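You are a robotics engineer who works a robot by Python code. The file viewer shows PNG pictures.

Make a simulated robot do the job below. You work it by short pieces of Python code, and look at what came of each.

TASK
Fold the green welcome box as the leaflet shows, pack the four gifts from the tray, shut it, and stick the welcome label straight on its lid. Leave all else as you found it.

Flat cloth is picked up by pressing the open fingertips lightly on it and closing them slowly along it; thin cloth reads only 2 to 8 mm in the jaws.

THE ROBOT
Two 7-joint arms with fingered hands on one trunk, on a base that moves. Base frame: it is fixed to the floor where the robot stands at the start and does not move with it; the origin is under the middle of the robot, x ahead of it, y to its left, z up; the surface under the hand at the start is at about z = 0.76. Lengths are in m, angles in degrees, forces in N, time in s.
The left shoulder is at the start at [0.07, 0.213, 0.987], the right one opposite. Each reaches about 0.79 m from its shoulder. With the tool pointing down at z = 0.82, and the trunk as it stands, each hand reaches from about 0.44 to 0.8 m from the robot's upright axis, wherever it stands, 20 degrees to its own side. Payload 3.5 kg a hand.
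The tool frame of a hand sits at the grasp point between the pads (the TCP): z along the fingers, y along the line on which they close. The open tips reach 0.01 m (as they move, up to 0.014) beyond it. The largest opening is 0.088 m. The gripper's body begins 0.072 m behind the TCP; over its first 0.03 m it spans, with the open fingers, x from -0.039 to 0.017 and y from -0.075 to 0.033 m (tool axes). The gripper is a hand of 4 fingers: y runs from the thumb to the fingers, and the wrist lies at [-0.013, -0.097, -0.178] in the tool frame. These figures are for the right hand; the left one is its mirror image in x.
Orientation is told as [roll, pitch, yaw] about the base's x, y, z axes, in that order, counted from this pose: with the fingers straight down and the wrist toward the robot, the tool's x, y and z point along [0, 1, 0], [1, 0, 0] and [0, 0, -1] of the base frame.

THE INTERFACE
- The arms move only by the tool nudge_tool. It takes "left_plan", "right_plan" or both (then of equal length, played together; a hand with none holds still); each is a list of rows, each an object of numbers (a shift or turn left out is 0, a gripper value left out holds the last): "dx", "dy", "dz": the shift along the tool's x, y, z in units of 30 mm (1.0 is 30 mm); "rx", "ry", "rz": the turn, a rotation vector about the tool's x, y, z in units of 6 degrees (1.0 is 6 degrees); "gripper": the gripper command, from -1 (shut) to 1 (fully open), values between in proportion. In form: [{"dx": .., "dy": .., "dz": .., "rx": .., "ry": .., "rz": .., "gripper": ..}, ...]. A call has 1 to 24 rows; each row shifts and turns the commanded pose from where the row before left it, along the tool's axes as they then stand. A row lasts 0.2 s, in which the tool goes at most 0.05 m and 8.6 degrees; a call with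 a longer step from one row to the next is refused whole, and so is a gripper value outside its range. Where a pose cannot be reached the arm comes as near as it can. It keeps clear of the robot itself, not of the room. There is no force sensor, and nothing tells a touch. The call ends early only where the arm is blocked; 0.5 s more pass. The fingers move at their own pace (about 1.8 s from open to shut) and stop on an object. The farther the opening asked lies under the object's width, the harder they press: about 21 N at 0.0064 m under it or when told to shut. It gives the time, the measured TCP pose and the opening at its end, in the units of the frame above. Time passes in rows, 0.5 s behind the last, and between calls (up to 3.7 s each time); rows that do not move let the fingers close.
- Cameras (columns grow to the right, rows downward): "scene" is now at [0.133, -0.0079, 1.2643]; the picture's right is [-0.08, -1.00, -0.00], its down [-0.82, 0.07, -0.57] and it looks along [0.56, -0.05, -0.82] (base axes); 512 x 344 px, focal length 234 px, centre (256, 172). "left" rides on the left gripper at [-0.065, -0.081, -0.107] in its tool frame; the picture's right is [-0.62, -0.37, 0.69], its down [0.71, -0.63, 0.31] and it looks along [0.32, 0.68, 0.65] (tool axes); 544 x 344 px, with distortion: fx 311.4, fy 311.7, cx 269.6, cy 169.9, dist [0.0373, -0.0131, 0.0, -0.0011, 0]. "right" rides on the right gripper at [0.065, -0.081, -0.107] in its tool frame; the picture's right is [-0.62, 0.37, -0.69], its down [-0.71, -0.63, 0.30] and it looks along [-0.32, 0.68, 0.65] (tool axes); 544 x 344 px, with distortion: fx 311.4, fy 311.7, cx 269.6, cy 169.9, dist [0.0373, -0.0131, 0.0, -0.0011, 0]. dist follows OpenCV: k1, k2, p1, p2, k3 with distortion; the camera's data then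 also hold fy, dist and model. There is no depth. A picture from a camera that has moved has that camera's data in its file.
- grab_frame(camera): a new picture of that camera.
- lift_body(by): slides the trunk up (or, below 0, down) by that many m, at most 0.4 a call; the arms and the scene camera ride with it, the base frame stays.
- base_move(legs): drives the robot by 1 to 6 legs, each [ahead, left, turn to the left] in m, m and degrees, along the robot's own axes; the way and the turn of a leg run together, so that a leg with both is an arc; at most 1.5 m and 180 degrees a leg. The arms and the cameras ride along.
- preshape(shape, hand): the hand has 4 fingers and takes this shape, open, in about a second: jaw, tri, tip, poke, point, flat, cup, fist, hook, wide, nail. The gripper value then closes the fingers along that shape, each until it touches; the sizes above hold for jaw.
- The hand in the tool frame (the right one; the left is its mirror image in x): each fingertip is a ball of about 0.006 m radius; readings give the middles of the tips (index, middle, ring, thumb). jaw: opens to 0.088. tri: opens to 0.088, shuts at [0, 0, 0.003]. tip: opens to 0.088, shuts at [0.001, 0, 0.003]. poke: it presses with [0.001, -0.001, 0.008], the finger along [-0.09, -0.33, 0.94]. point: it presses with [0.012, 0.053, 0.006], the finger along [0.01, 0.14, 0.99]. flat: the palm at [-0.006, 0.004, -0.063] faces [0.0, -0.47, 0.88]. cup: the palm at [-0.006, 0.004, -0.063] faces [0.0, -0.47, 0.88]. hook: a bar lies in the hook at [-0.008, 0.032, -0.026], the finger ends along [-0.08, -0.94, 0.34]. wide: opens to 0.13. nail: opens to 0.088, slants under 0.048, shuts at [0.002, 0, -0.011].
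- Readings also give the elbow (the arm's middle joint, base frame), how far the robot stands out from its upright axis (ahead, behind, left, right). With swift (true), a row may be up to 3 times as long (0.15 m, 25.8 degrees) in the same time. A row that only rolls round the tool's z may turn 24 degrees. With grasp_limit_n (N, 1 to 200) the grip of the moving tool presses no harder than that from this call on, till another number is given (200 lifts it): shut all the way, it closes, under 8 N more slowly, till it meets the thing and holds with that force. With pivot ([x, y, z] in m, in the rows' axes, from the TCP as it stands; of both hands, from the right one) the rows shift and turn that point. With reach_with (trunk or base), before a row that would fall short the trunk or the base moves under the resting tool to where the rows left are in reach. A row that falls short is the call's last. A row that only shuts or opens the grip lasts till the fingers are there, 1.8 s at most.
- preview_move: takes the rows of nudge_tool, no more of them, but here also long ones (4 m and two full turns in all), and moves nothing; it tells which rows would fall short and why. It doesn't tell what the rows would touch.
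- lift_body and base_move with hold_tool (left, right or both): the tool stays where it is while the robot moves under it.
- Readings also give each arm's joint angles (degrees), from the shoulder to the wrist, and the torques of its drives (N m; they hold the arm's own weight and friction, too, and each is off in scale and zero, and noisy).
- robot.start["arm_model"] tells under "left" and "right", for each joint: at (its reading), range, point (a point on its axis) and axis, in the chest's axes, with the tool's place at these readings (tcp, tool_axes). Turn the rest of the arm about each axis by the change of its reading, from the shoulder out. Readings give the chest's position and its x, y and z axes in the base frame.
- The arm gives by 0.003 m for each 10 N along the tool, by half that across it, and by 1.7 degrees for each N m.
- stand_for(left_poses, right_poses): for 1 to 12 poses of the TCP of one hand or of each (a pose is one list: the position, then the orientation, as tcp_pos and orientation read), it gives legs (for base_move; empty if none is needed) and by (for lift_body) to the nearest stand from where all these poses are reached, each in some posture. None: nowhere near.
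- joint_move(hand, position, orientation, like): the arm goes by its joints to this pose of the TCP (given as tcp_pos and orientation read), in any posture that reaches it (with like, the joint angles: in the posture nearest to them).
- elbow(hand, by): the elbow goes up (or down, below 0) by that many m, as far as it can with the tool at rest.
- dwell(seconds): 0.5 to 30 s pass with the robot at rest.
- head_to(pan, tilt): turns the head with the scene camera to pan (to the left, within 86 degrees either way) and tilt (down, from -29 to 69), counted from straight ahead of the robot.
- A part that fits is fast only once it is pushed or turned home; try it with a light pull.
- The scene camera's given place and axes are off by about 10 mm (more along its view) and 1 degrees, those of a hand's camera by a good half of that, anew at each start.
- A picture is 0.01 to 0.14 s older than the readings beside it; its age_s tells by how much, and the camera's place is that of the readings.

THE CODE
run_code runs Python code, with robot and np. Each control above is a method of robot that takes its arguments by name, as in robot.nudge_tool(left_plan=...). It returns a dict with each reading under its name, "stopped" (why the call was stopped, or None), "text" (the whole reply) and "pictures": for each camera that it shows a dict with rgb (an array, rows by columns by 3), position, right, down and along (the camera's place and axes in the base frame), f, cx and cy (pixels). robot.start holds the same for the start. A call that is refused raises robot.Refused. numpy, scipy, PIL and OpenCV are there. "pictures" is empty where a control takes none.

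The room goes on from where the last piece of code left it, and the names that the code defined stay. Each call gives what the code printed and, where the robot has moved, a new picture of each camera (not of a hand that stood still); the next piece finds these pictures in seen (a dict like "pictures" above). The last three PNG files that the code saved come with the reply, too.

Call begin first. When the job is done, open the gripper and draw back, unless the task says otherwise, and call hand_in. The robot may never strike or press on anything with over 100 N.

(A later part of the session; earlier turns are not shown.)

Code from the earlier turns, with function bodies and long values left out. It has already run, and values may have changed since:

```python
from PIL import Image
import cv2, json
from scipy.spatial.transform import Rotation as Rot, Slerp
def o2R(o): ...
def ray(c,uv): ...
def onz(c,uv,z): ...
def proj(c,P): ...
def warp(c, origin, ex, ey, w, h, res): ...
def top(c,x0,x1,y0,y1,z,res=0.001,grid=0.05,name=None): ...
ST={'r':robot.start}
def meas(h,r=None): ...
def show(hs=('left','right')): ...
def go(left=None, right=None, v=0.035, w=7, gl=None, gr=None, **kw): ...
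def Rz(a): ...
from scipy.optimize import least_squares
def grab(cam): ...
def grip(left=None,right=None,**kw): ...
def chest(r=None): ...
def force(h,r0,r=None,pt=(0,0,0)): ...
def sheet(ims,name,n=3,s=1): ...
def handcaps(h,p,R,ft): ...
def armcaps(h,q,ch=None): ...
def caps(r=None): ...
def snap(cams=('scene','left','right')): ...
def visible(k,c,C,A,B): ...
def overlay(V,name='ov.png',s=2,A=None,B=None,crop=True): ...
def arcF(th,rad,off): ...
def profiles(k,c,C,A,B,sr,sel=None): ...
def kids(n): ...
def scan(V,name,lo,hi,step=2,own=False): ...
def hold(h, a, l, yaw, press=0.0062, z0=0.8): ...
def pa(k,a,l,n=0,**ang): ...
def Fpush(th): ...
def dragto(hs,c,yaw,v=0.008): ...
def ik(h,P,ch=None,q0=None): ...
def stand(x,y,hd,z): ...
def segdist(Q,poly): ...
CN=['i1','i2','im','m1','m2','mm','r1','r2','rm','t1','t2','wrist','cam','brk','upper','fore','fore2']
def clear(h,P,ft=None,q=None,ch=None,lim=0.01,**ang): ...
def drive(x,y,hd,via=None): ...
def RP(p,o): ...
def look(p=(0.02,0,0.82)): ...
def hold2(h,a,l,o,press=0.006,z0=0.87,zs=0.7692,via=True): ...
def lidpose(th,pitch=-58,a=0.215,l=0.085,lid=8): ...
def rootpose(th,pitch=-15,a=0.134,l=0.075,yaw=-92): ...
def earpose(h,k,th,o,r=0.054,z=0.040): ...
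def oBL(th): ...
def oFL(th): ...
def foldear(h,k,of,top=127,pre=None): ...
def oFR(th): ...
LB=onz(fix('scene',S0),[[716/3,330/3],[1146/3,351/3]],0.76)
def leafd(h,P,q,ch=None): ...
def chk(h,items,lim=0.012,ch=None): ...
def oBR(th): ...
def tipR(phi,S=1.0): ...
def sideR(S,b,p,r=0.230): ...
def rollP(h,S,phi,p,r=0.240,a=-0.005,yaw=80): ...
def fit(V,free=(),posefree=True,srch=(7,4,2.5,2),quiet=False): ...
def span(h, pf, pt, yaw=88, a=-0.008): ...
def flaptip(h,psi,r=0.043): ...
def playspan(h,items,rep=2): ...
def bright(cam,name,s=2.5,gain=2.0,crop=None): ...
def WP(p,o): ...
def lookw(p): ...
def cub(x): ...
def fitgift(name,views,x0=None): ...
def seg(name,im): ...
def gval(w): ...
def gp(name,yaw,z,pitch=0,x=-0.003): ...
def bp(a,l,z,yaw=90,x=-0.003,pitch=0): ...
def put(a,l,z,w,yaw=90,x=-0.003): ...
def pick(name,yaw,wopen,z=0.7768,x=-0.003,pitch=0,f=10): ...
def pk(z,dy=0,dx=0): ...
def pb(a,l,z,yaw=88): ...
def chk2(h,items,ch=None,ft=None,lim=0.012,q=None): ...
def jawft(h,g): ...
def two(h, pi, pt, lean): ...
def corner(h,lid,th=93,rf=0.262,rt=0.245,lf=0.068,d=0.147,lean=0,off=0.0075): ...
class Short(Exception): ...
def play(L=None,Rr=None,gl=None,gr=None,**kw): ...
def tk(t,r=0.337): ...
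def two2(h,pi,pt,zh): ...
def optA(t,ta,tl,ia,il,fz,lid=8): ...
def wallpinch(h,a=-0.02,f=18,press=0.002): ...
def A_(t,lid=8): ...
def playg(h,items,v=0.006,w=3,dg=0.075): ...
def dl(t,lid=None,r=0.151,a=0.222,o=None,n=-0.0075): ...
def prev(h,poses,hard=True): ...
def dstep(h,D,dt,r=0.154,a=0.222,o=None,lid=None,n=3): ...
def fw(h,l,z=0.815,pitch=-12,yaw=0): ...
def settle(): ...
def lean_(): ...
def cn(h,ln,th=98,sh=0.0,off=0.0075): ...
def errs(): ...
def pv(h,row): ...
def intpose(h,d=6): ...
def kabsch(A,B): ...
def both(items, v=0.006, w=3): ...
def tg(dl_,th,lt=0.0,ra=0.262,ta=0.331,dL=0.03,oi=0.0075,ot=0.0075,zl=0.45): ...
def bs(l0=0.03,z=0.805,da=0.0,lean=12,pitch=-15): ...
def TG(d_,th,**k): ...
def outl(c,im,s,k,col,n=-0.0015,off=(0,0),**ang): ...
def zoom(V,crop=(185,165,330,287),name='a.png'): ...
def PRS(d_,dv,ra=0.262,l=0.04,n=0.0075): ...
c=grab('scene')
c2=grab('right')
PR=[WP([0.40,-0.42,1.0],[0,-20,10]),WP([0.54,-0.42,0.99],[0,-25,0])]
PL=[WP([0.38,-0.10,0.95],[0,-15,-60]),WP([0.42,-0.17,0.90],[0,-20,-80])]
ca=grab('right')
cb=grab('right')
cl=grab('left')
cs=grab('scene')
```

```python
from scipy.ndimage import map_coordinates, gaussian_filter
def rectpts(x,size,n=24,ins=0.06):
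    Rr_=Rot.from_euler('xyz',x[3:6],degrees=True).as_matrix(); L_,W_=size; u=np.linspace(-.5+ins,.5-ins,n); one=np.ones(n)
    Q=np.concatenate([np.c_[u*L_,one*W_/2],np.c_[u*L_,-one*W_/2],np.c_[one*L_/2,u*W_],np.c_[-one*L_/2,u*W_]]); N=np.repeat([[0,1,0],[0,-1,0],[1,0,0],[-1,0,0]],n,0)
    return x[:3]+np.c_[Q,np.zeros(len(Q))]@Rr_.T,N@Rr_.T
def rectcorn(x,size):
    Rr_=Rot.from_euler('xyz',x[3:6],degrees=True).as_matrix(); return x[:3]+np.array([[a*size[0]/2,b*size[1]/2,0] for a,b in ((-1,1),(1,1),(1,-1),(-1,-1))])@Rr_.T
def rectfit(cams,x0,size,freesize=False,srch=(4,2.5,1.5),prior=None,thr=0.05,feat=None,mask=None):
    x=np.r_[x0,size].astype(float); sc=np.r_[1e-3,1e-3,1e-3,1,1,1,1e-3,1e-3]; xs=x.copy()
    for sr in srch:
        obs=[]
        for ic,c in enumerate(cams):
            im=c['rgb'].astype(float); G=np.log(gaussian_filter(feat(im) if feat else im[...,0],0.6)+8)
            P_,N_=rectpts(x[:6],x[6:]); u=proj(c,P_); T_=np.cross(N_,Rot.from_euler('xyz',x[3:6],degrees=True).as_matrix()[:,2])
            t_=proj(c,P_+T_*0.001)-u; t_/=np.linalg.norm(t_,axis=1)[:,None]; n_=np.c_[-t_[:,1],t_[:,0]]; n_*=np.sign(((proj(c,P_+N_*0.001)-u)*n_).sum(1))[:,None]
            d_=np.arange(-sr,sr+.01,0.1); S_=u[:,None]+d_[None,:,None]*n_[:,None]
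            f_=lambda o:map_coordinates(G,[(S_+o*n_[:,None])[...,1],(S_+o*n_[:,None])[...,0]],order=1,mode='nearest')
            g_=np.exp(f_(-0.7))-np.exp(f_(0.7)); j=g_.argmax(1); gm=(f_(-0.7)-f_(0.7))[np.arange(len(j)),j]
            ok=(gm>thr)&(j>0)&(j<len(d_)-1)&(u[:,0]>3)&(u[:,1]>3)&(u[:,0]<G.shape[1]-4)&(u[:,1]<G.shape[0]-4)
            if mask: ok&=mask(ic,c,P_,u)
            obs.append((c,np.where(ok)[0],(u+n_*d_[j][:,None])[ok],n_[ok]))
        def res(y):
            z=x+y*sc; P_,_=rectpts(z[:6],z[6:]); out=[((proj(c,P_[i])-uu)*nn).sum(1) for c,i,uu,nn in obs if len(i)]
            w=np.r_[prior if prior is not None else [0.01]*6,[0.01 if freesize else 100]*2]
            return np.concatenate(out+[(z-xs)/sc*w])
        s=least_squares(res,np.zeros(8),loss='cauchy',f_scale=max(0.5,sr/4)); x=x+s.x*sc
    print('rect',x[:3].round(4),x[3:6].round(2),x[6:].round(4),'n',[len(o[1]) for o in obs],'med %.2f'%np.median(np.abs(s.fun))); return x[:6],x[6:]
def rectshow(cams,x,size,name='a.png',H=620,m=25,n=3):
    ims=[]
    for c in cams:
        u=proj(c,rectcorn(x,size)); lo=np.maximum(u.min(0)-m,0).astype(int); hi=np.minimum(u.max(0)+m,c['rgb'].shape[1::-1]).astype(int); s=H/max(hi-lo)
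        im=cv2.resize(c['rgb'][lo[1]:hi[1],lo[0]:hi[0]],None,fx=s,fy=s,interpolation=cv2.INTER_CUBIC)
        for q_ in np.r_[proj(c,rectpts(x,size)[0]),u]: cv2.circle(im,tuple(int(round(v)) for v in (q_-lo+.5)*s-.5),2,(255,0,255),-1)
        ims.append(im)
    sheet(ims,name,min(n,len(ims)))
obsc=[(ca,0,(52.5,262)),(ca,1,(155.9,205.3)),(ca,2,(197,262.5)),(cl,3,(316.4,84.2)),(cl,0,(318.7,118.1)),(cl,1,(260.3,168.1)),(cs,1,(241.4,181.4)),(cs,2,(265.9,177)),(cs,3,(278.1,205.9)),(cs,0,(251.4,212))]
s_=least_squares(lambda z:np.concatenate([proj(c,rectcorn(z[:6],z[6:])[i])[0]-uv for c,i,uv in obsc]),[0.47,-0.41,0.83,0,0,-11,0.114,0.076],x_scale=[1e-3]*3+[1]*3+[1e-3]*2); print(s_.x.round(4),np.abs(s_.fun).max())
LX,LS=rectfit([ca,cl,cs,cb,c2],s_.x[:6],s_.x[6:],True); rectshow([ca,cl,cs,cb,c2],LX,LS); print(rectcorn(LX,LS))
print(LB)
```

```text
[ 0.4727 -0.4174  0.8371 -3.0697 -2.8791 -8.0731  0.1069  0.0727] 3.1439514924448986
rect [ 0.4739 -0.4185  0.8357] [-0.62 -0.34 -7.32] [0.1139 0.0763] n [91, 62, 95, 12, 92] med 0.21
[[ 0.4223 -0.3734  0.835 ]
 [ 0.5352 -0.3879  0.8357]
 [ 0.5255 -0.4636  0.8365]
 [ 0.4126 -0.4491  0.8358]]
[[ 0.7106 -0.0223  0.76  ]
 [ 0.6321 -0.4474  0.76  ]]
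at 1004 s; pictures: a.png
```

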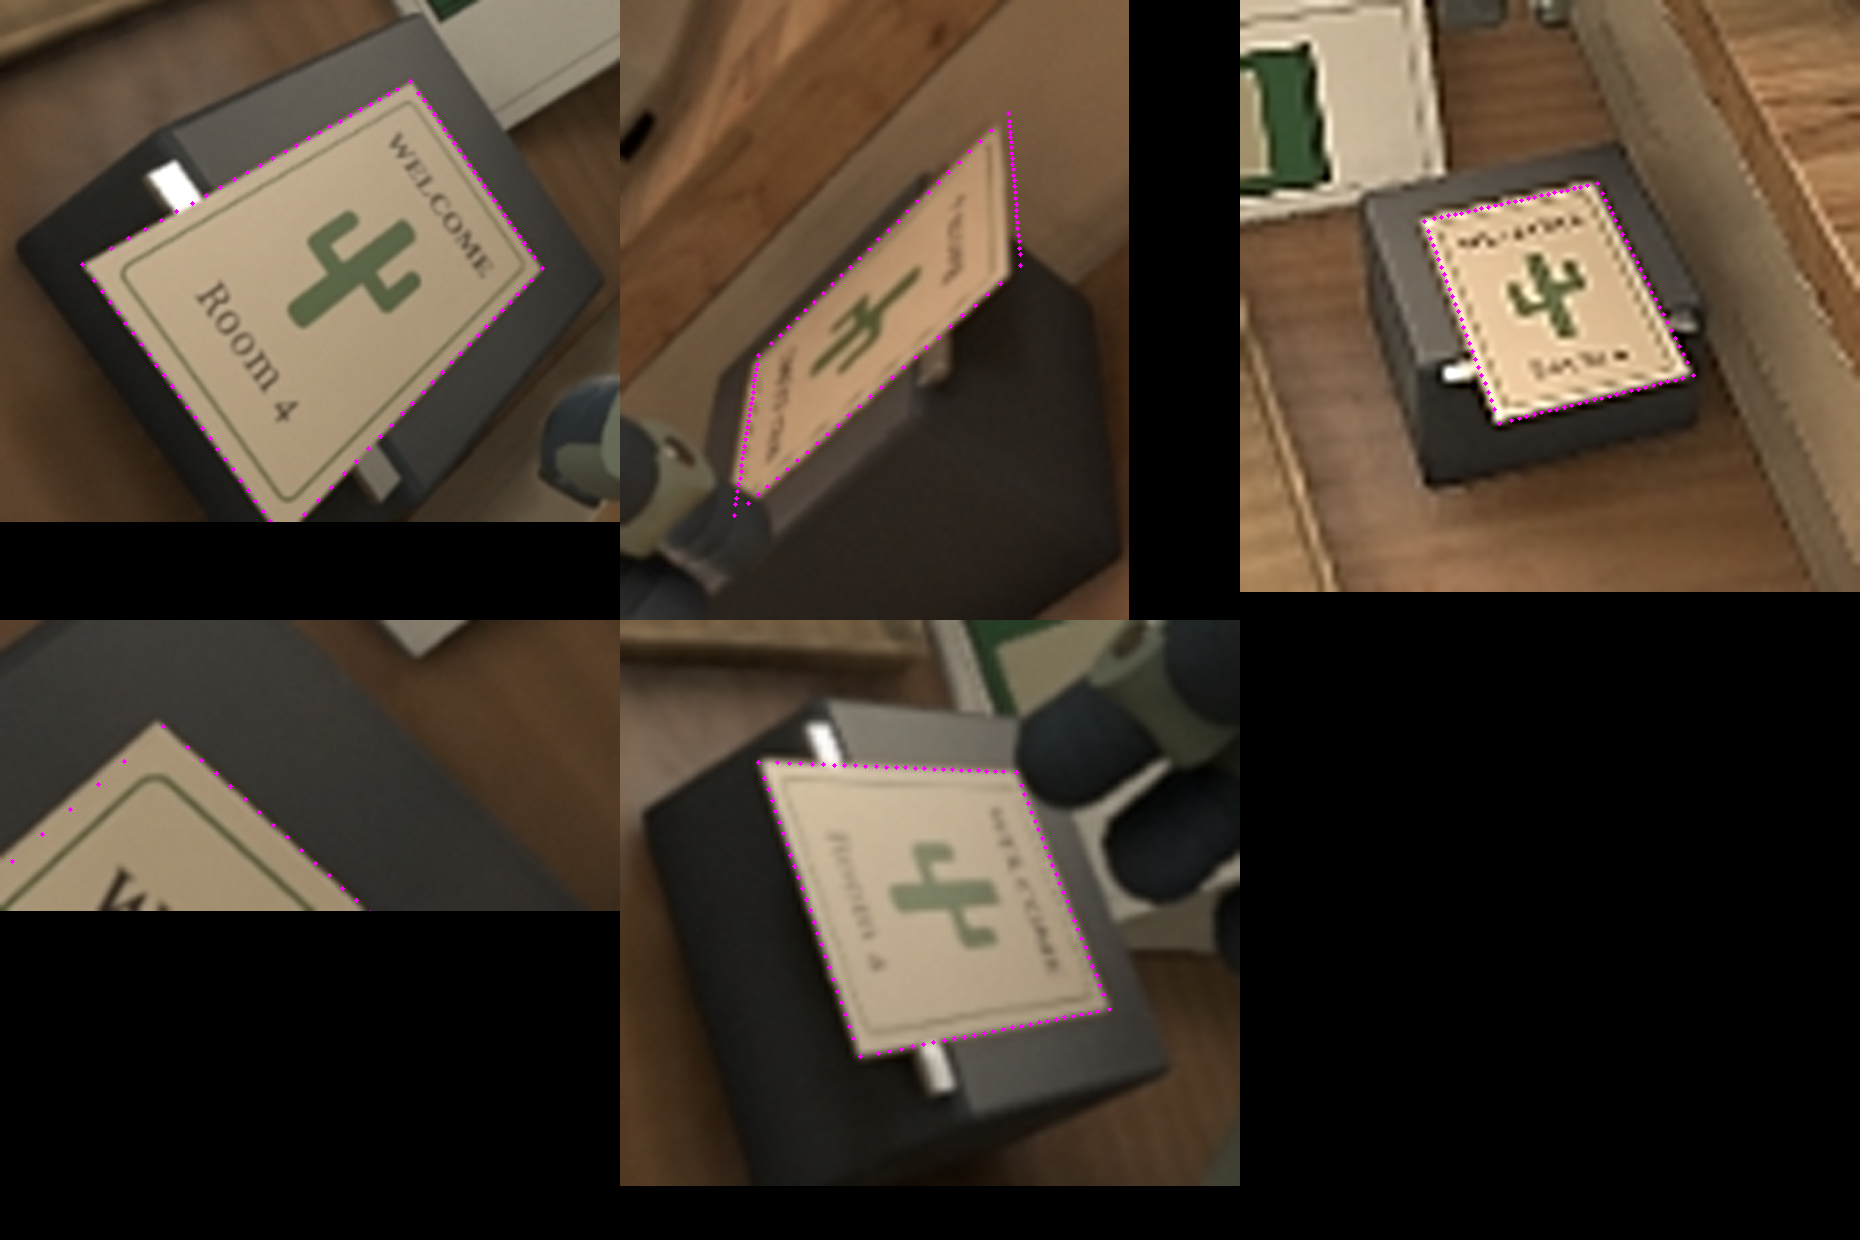

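```python
t1=top(ca,0.39,0.57,-0.50,-0.34,0.834,res=0.0003,grid=0.02); t2=top(c2,0.39,0.57,-0.50,-0.34,0.834,res=0.0003,grid=0.02)
# leaflet plane: fit lean from its top right corner seen in two views
def tri(obs):
    A=np.zeros((3,3));b=np.zeros(3)
    for c,uv in obs:
        d=np.array(ray(c,uv)).reshape(-1)[-3:]; d=d/np.linalg.norm(d); M_=np.eye(3)-np.outer(d,d); A+=M_; b+=M_@np.array(c['position'])
    return np.linalg.solve(A,b)
tr_=tri([(ca,(348,117)),(cb,(320,110)),(cs,(232.5,89))]); br_=tri([(ca,(183,221)),(cb,(101,281)),(cs,(243.5,176))]); print(tr_,br_)
ex=(LB[1]-LB[0]); ex/=np.linalg.norm(ex); ey=br_-tr_; ey-=ex*(ey@ex); Hh=np.linalg.norm(ey); ey/=Hh; print(Hh)
o_=br_-ex*0.24-ey*0.20
ws=[warp(c,o_,ex,ey,800,667,0.0003) for c in (ca,cb)]
sheet([t1,t2],'a.png',2); sheet(ws,'b.png',2)
```

```text
[ 0.7669 -0.4597  1.0244] [ 0.6168 -0.4297  0.7801]
0.28829498315519636
at 1004 s; pictures: a.png, b.png
```

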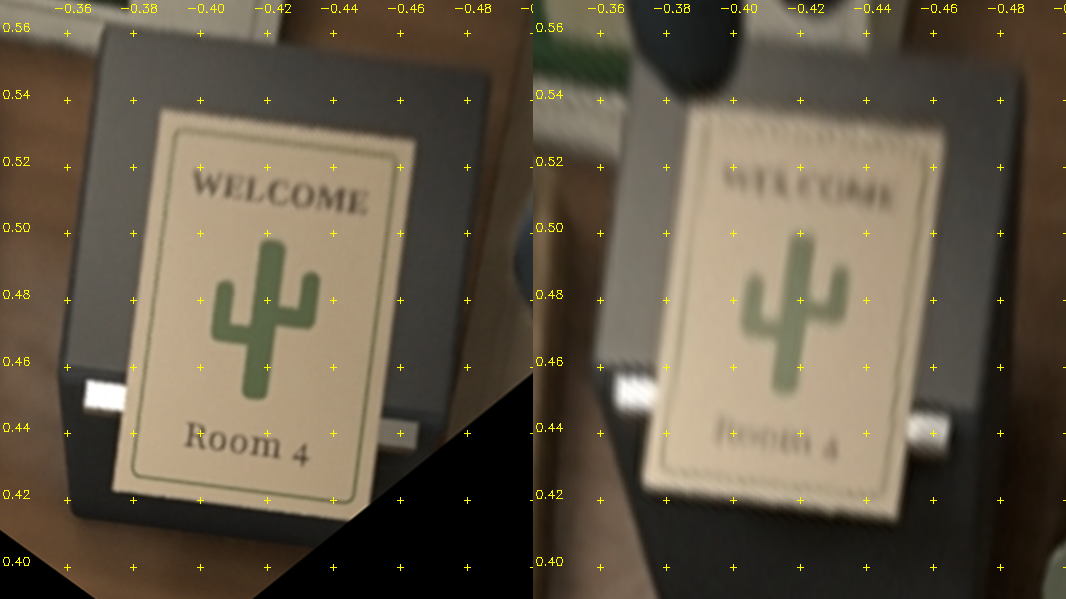

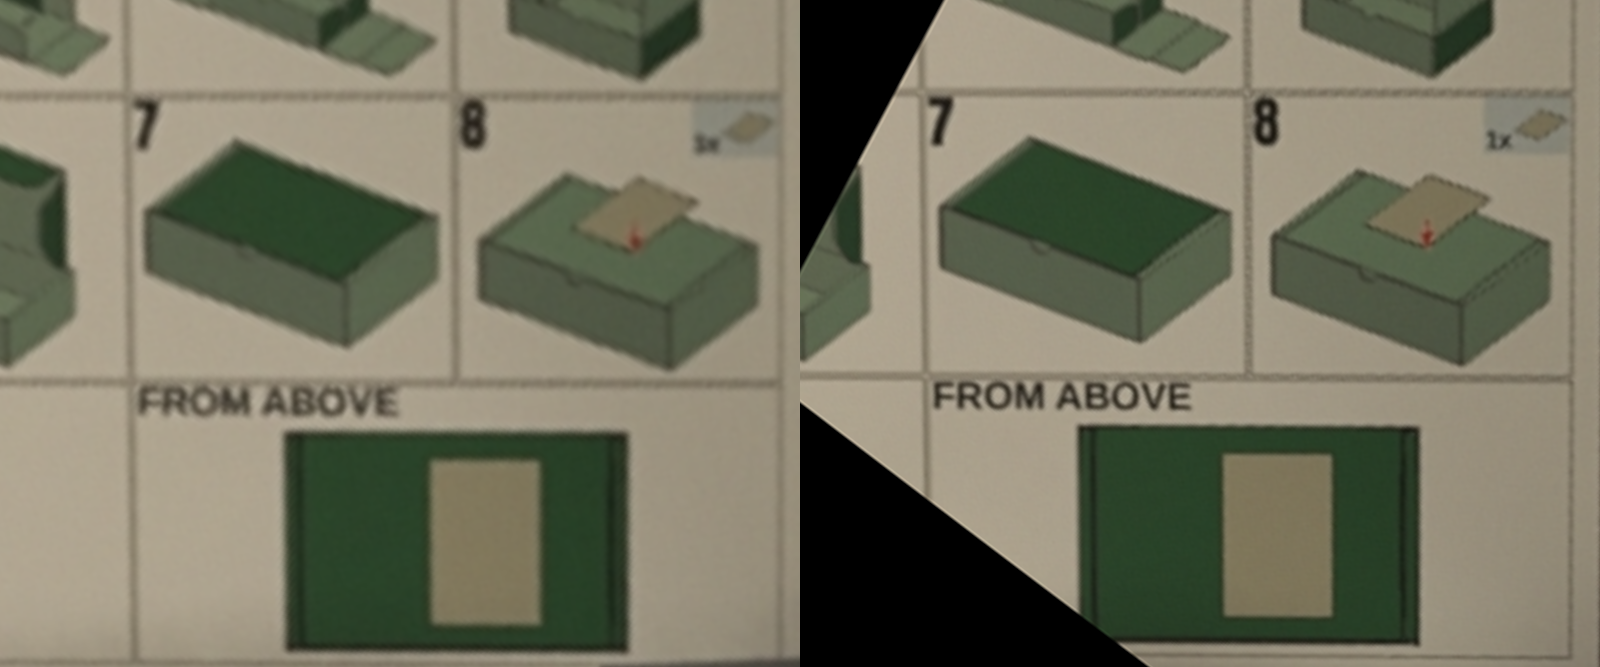

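```python
cc=tri([(c,(322,229)),(c2,(175,305))]); print('counter corner',cc, onz(c,(322,229),0.90),onz(c,(260,117),0.90),onz(c,(511,185),0.9))
Ryaw=Rz(-7.3); pin=LX[:3]+Ryaw@[-0.057+0.012,0,0]; print(pin)
def lp(back=0,up=0,pitch=-62,side=0): 
    R=Ryaw@o2R([0,pitch,0]); return (pin+Ryaw@[-back,side,up]-R@[-0.002,0,0.003],R)
for st in ((-0.17,-0.16,-12),(-0.17,-0.10,-15),(-0.20,-0.2,-5),(-0.15,-0.05,-22)):
    ch=stand(*st,1.01); print(st); q=[110,40,50,100,0,20,-50]
    for P in (lp(0.04),lp(0)):
        q=chk2('right',[(P,{})],ch,jawft('right',-0.3),lim=0.03,q=q)
    print('    arm',[np.round(a,3).tolist() for a,b,r in armcaps('right',q,ch)])
```

```text
counter corner [ 0.2779 -0.4836  0.8661] [[ 0.2656 -0.4672  0.9   ]] [[ 0.7752 -0.5628  0.9   ]] [[ 0.1795 -0.974   0.9   ]]
[ 0.4293 -0.4128  0.8357]
(-0.17, -0.16, -12)
r {} [  72.   36.   60.  106.  -83.   47. -141.] 0.0 {'table': ('fore', 22)}
r {} [  74.   34.   62.   97.  -71.   47. -128.] 0.0 {'table': ('fore', -8)}
    arm [[-0.144, -0.382, 1.011], [0.064, -0.576, 0.926], [0.176, -0.433, 0.795]]
(-0.17, -0.1, -15)
r {} [  81.   40.   51.  103.  -74.   44. -123.] 0.0 {'table': ('cam', 27)}
r {} [  81.   37.   54.   93.  -63.   44. -112.] 0.0 {'table': ('fore', 6)}
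    arm [[-0.156, -0.323, 1.011], [0.038, -0.541, 0.956], [0.17, -0.437, 0.808]]
(-0.2, -0.2, -5)
r {} [  64.   37.   71.  105.  -84.   46. -149.] 0.0 {'table': ('fore', 20)}
r {} [  66.   36.   74.   96.  -71.   47. -136.] 0.0 {'table': ('fore', -11)}
    arm [[-0.147, -0.417, 1.011], [0.068, -0.589, 0.9], [0.177, -0.428, 0.79]]
(-0.15, -0.05, -22)
r {} [  84.   39.   48.   99.  -65.   39. -111.] 0.0 {'table': ('cam', 27)}
r {} [  84.   34.   51.   89.  -57.   38. -102.] 0.0 {'table': ('fore', 16)}
    arm [[-0.163, -0.273, 1.011], [0.016, -0.506, 0.967], [0.165, -0.434, 0.817]]
at 1004 s; pictures: none, as the robot has not moved
```

```python
CT=np.array([[0.262,-0.465],[0.775,-0.56],[0.6,-1.5],[0.07,-1.4]])
def cdist(h,P,q,ch=None,ft=None):
    C=handcaps(h,P[0],P[1],ft or ST['r'][h+'_fingertips'])+armcaps(h,q,ch)
    pts=np.concatenate([a+(b-a)*np.linspace(0,1,8)[:,None] for a,b,r in C]); rad=np.repeat([c_[2] for c_ in C],8)
    d=np.hypot(segdist(pts[:,:2],CT),np.maximum(pts[:,2]-0.905,0))-rad; return CN[d.argmin()//8],round(d.min()*1000)
for st in ((-0.15,-0.05,-22),(-0.12,0.0,-28),(-0.15,-0.12,-18)):
  for cz in (1.01,1.10):
    for pt in (-62,-56):
        ch=stand(*st,cz); q=[120,50,60,100,0,20,-70]; P=lp(0,pitch=pt); print(st,cz,pt,end=' ')
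        q=chk2('right',[(P,{})],ch,jawft('right',-0.3),lim=0.05,q=q); print('       ',cdist('right',P,q,ch),[np.round(a,3).tolist() for a,b,r in armcaps('right',q,ch)[1:]])
```

```text
(-0.15, -0.05, -22) 1.01 -62 r {} [  83.   35.   53.   89.  -56.   38. -103.] 0.0 {'table': ('fore', 16)}
        ('fore2', 29) [[0.014, -0.507, 0.964], [0.164, -0.433, 0.816]]
(-0.15, -0.05, -22) 1.01 -56 r {} [ 90.  36.  50.  93. -45.  41. -95.] 0.0 {'table': ('cam', 43)}
        ('fore2', 29) [[0.011, -0.513, 0.992], [0.166, -0.437, 0.849]]
(-0.15, -0.05, -22) 1.1 -62 r {} [  69.   28.   53.   71.  -63.   32. -101.] 0.0 {'table': ('fore', 21)}
        ('fore2', 29) [[0.023, -0.475, 0.988], [0.161, -0.427, 0.819]]
(-0.15, -0.05, -22) 1.1 -56 r {} [ 75.  30.  50.  78. -55.  36. -96.] 0.0 {'table': ('cam', 43)}
        ('fore2', 29) [[0.024, -0.487, 1.016], [0.162, -0.432, 0.849]]
(-0.12, 0.0, -28) 1.01 -62 r {} [  82.   36.   57.   86.  -51.   29. -100.] 0.0 {'table': ('fore2', 22)}
        ('fore2', 29) [[-0.009, -0.473, 0.959], [0.159, -0.423, 0.819]]
(-0.12, 0.0, -28) 1.01 -56 r {} [ 89.  37.  52.  90. -42.  32. -93.] 0.0 {'table': ('cam', 43)}
        ('fore2', 29) [[-0.009, -0.477, 0.989], [0.16, -0.428, 0.852]]
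(-0.12, 0.0, -28) 1.1 -62 r {} [ 69.  28.  54.  68. -59.  24. -96.] 0.0 {'table': ('fore2', 24)}
        ('fore2', 29) [[0.009, -0.44, 0.988], [0.156, -0.418, 0.822]]
(-0.12, 0.0, -28) 1.1 -56 r {} [ 74.  30.  54.  75. -51.  27. -95.] 0.0 {'table': ('cam', 43)}
        ('fore2', 29) [[0.005, -0.453, 1.011], [0.157, -0.421, 0.851]]
(-0.15, -0.12, -18) 1.01 -62 r {} [  80.   33.   55.   96.  -67.   46. -118.] 0.0 {'table': ('fore', 0)}
        ('fore2', 29) [[0.051, -0.555, 0.949], [0.173, -0.437, 0.803]]
(-0.15, -0.12, -18) 1.01 -56 r {} [  89.   33.   48.  100.  -56.   52. -106.] 0.0 {'table': ('fore', 29)}
        ('fore2', 26) [[0.055, -0.56, 0.989], [0.176, -0.447, 0.839]]
(-0.15, -0.12, -18) 1.1 -62 r {} [  66.   26.   55.   79.  -71.   38. -115.] 0.0 {'table': ('fore', 8)}
        ('fore2', 29) [[0.052, -0.524, 0.975], [0.167, -0.431, 0.808]]
(-0.15, -0.12, -18) 1.1 -56 r {} [  73.   28.   50.   85.  -64.   45. -109.] 0.0 {'table': ('fore', 31)}
        ('fore2', 28) [[0.058, -0.535, 1.006], [0.17, -0.439, 0.838]]
at 1004 s; pictures: none, as the robot has not moved
```

```python
PR=[WP([0.42,-0.38,1.0],[0,-25,10]),RP([0.44,-0.16,1.0],[0,-30,25])]; PL=[WP([0.38,-0.08,0.96],[0,-15,-65]),RP([0.40,0.25,1.0],[0,-15,-45])]
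prev('right',PR); prev('left',PL); go(right=PR,left=PL,v=0.025)
drive(-0.15,-0.04,-23); lookw(LX[:3]); settle()
grip(right=-0.25,grasp_limit_n=200)
PP=[lp(0.05,0.09,-50),lp(0.05,0.04,-57),lp(0.045,0,-57),lp(0,0,-57)]; prev('right',PP)
go(right=PP[:2],v=0.02); q=ST['r']['right_joint angles']; print(q,ST['r']['right_elbow'],chest()[0],cdist('right',meas('right'),q),clear('right',meas('right'),q=q,lim=0.08))
for P in PP[2:]:
    q=chk2('right',[(P,{})],lim=0.06,q=q); print(cdist('right',P,q))
c1=grab('right'); c3=grab('scene'); LX1,_=rectfit([c1,c3],LX,LS,prior=[0.1,0.1,0.1,3,3,0.5]); rectshow([c1,c3],LX1,LS)
```

```text
[-0.1514, -0.0423, -22.9]
[96.3, 43.7, 47.6, 107.3, -49.3, 43.0, -102.5] [-0.0323, -0.5274, 1.0182] [-0.1498 -0.0394  1.0133] ('wrist', 33) {}
r {} [  90.   40.   47.  100.  -55.   41. -103.] 0.0 {'table': ('cam', 40)}
('wrist', 32)
r {} [ 89.  35.  50.  89. -46.  39. -94.] 0.0 {'table': ('cam', 40)}
('fore2', 29)
rect [ 0.4746 -0.4173  0.8358] [-0.45 -0.26 -7.16] [0.1139 0.0763] n [96, 89] med 0.18
at 1015 s; pictures: scene, right, left, a.png
```

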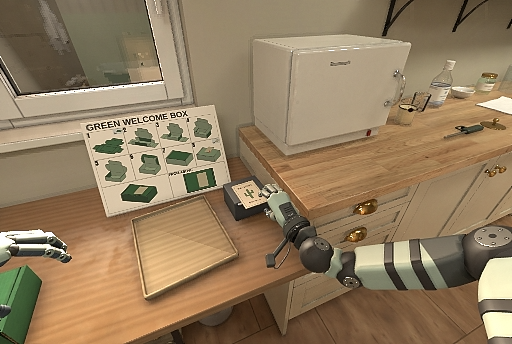

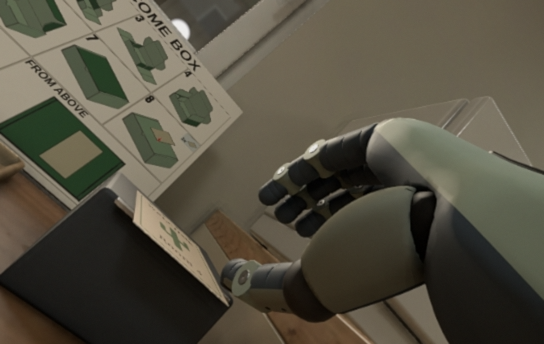

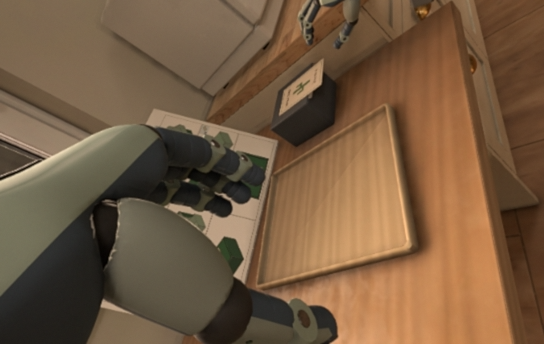

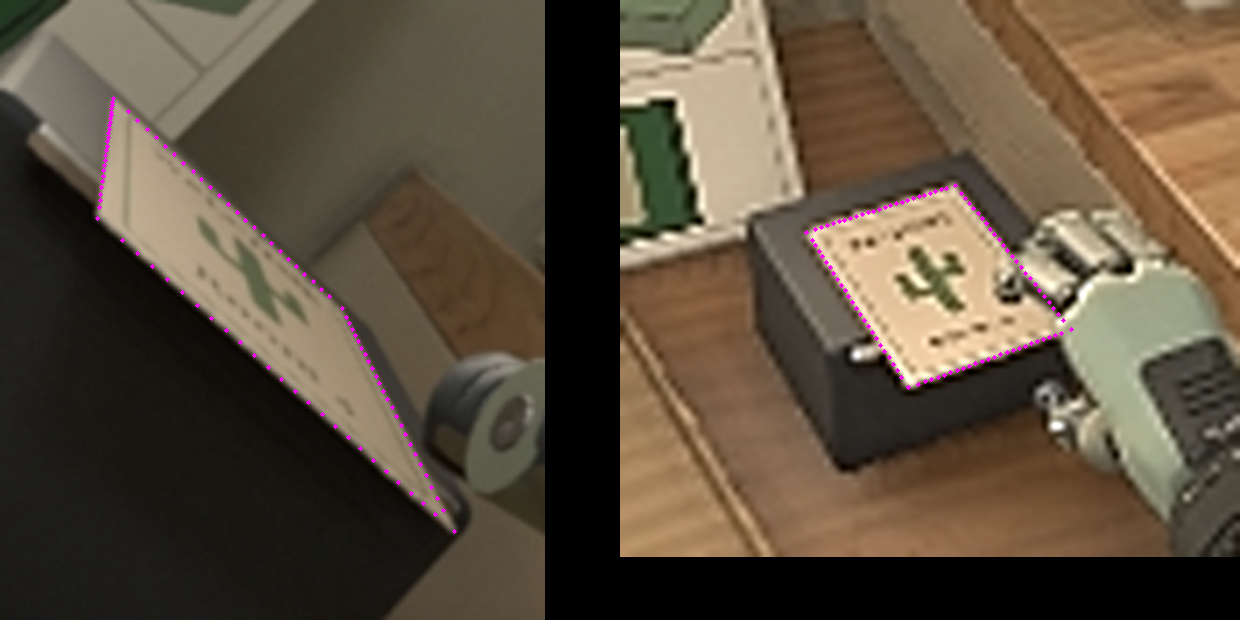

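```python
pin=LX1[:3]+Ryaw@[-0.057+0.015,0,0]
PL=[WP([0.39,-0.13,0.91],[0,-22,-75])]; prev('left',PL); go(left=PL,v=0.025)
go(right=lp(0.045,0,-57),v=0.012); go(right=lp(0,0,-57),v=0.008); grip(right=-0.75,grasp_limit_n=200)
p_,R_=meas('right'); print(((np.array([p_+R_@np.array(t_) for t_ in ST['r']['right_fingertips']])-LX1[:3])@Ryaw+[0.057,0,0]).round(4),ST['r']['right_finger_gap'])
c1=grab('right'); c4=grab('left')
sheet([cv2.resize(c1['rgb'][100:344,100:420],None,fx=3,fy=3,interpolation=cv2.INTER_CUBIC),cv2.resize(c4['rgb'][20:180,220:430],None,fx=4.5,fy=4.5,interpolation=cv2.INTER_CUBIC)],'a.png',2)
```

```text
[[ 0.0198  0.0071  0.007 ]
 [ 0.0202 -0.0073  0.0062]
 [ 0.0187 -0.0214  0.0087]
 [ 0.0101  0.0031 -0.0043]] 0.0105
at 1022 s; pictures: scene, right, left, a.png
```

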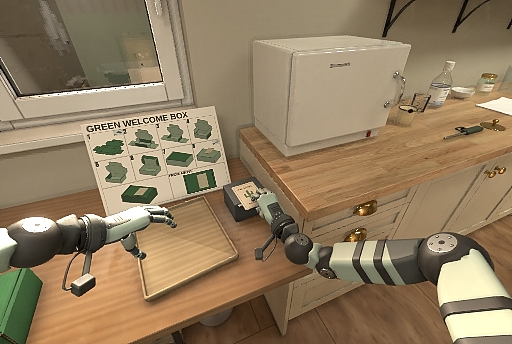

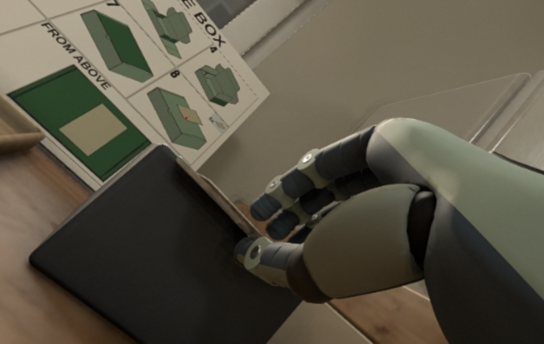

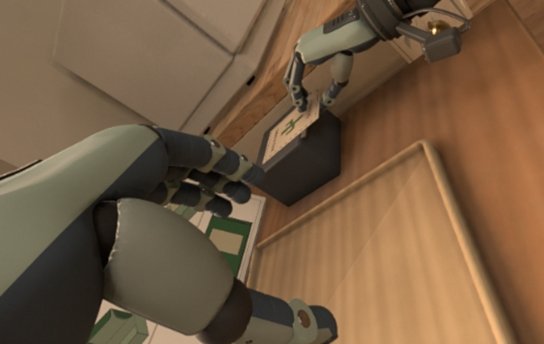

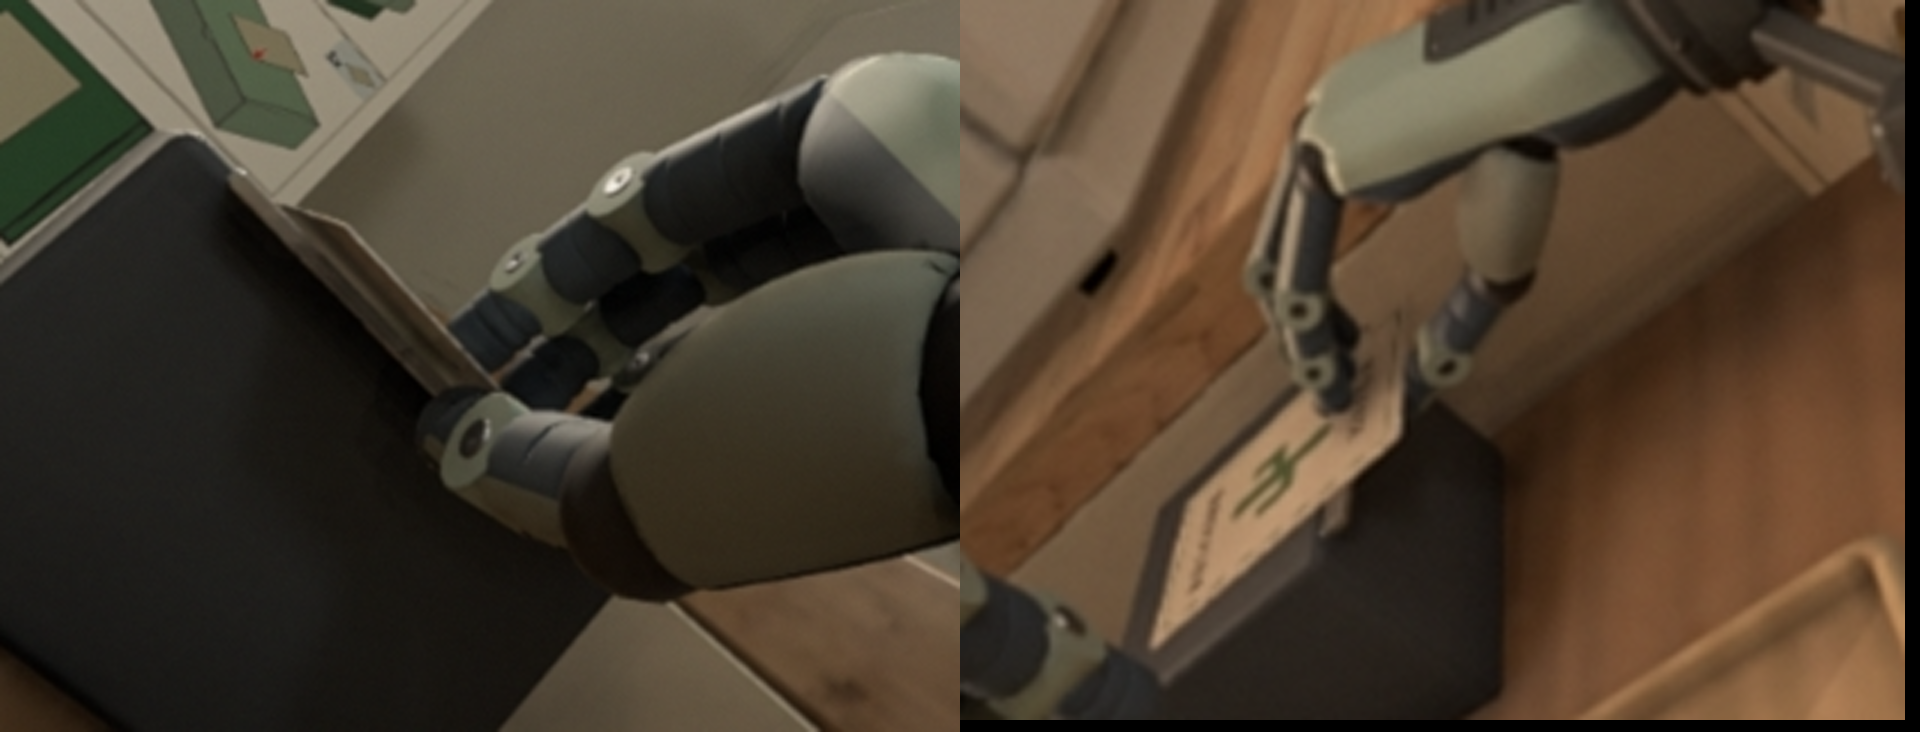

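```python
def lview(name='a.png',crop=(20,180,220,430)):
    c1=grab('right'); c4=grab('left'); s_=720/(crop[1]-crop[0])
    sheet([cv2.resize(c1['rgb'][100:344,80:400],None,fx=3,fy=3,interpolation=cv2.INTER_CUBIC),cv2.resize(c4['rgb'][crop[0]:crop[1],crop[2]:crop[3]],None,fx=s_,fy=s_,interpolation=cv2.INTER_CUBIC)],name,2); return c1,c4
def ltips():
    p_,R_=meas('right'); print(((np.array([p_+R_@np.array(t_) for t_ in ST['r']['right_fingertips']])-LX1[:3])@Ryaw+[0.057,0,0]).round(4).tolist(),ST['r']['right_finger_gap'])
grip(right=-1,grasp_limit_n=10); ltips(); lview('a.png'); r0=ST['r']
go(right=lp(0.003,0.008,-57),v=0.002); ltips(); print(force('right',r0).round(1)); lview('b.png');
```

```text
[[0.0184, 0.0069, 0.0076], [0.0192, -0.0068, 0.0071], [0.0148, -0.0207, 0.0044], [0.0106, 0.0018, -0.0028]] 0.0025
[[0.0158, 0.0062, 0.014], [0.0166, -0.0068, 0.0151], [0.0124, -0.0207, 0.0133], [0.0091, 0.0015, 0.0056]] 0.0019
[ 1.5  0.4 -1.2]
at 1025 s; pictures: scene, right, a.png, b.png
```

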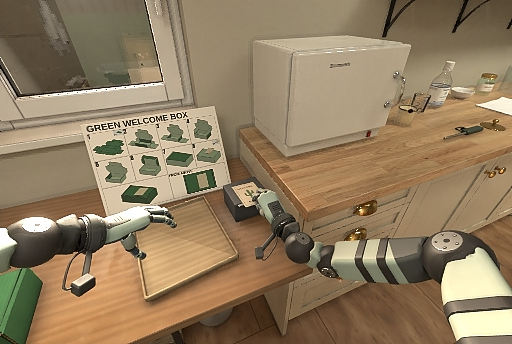

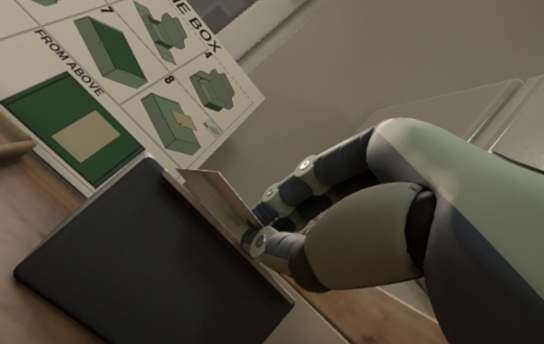

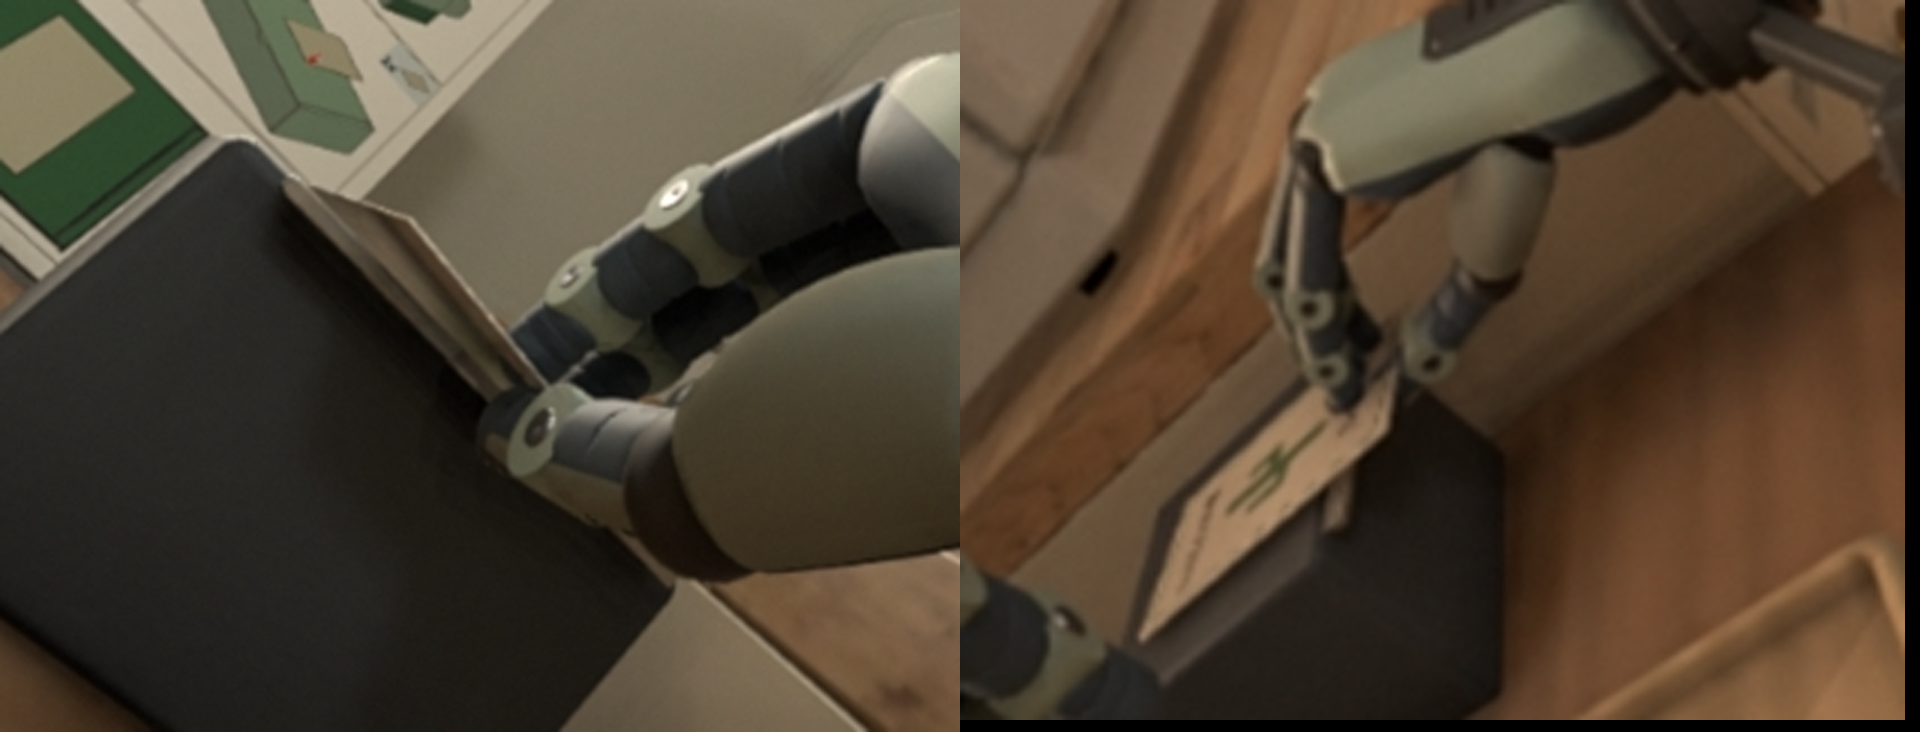

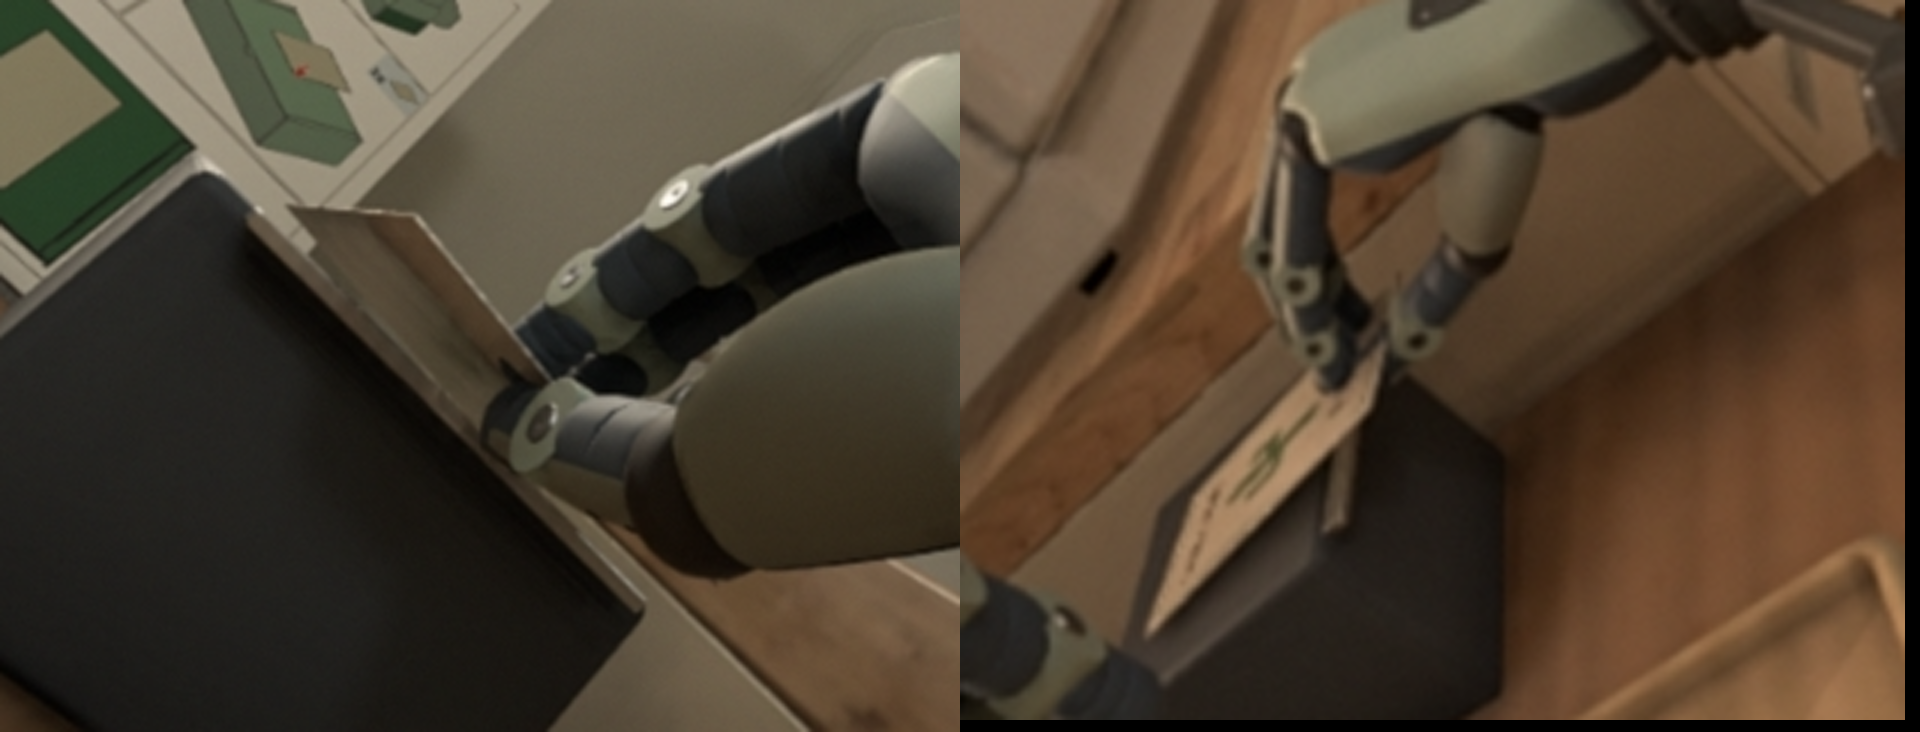

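```python
go(right=lp(0.005,0.03,-57),v=0.003); ltips(); lview('a.png',(0,160,210,420))
go(right=lp(0.008,0.09,-57),v=0.006); ltips(); c1,c4=lview('b.png',(0,160,200,410)); c3=grab('scene')
```

```text
[[0.0135, 0.0048, 0.0349], [0.0126, -0.0069, 0.0323], [0.0085, -0.0204, 0.0327], [0.0083, 0.0015, 0.0278]] 0.0009
[[0.0101, 0.0063, 0.0941], [0.0094, -0.008, 0.0929], [0.0053, -0.0215, 0.0933], [0.0055, 0.0012, 0.0878]] 0.0
at 1029 s; pictures: scene, right, a.png, b.png
```

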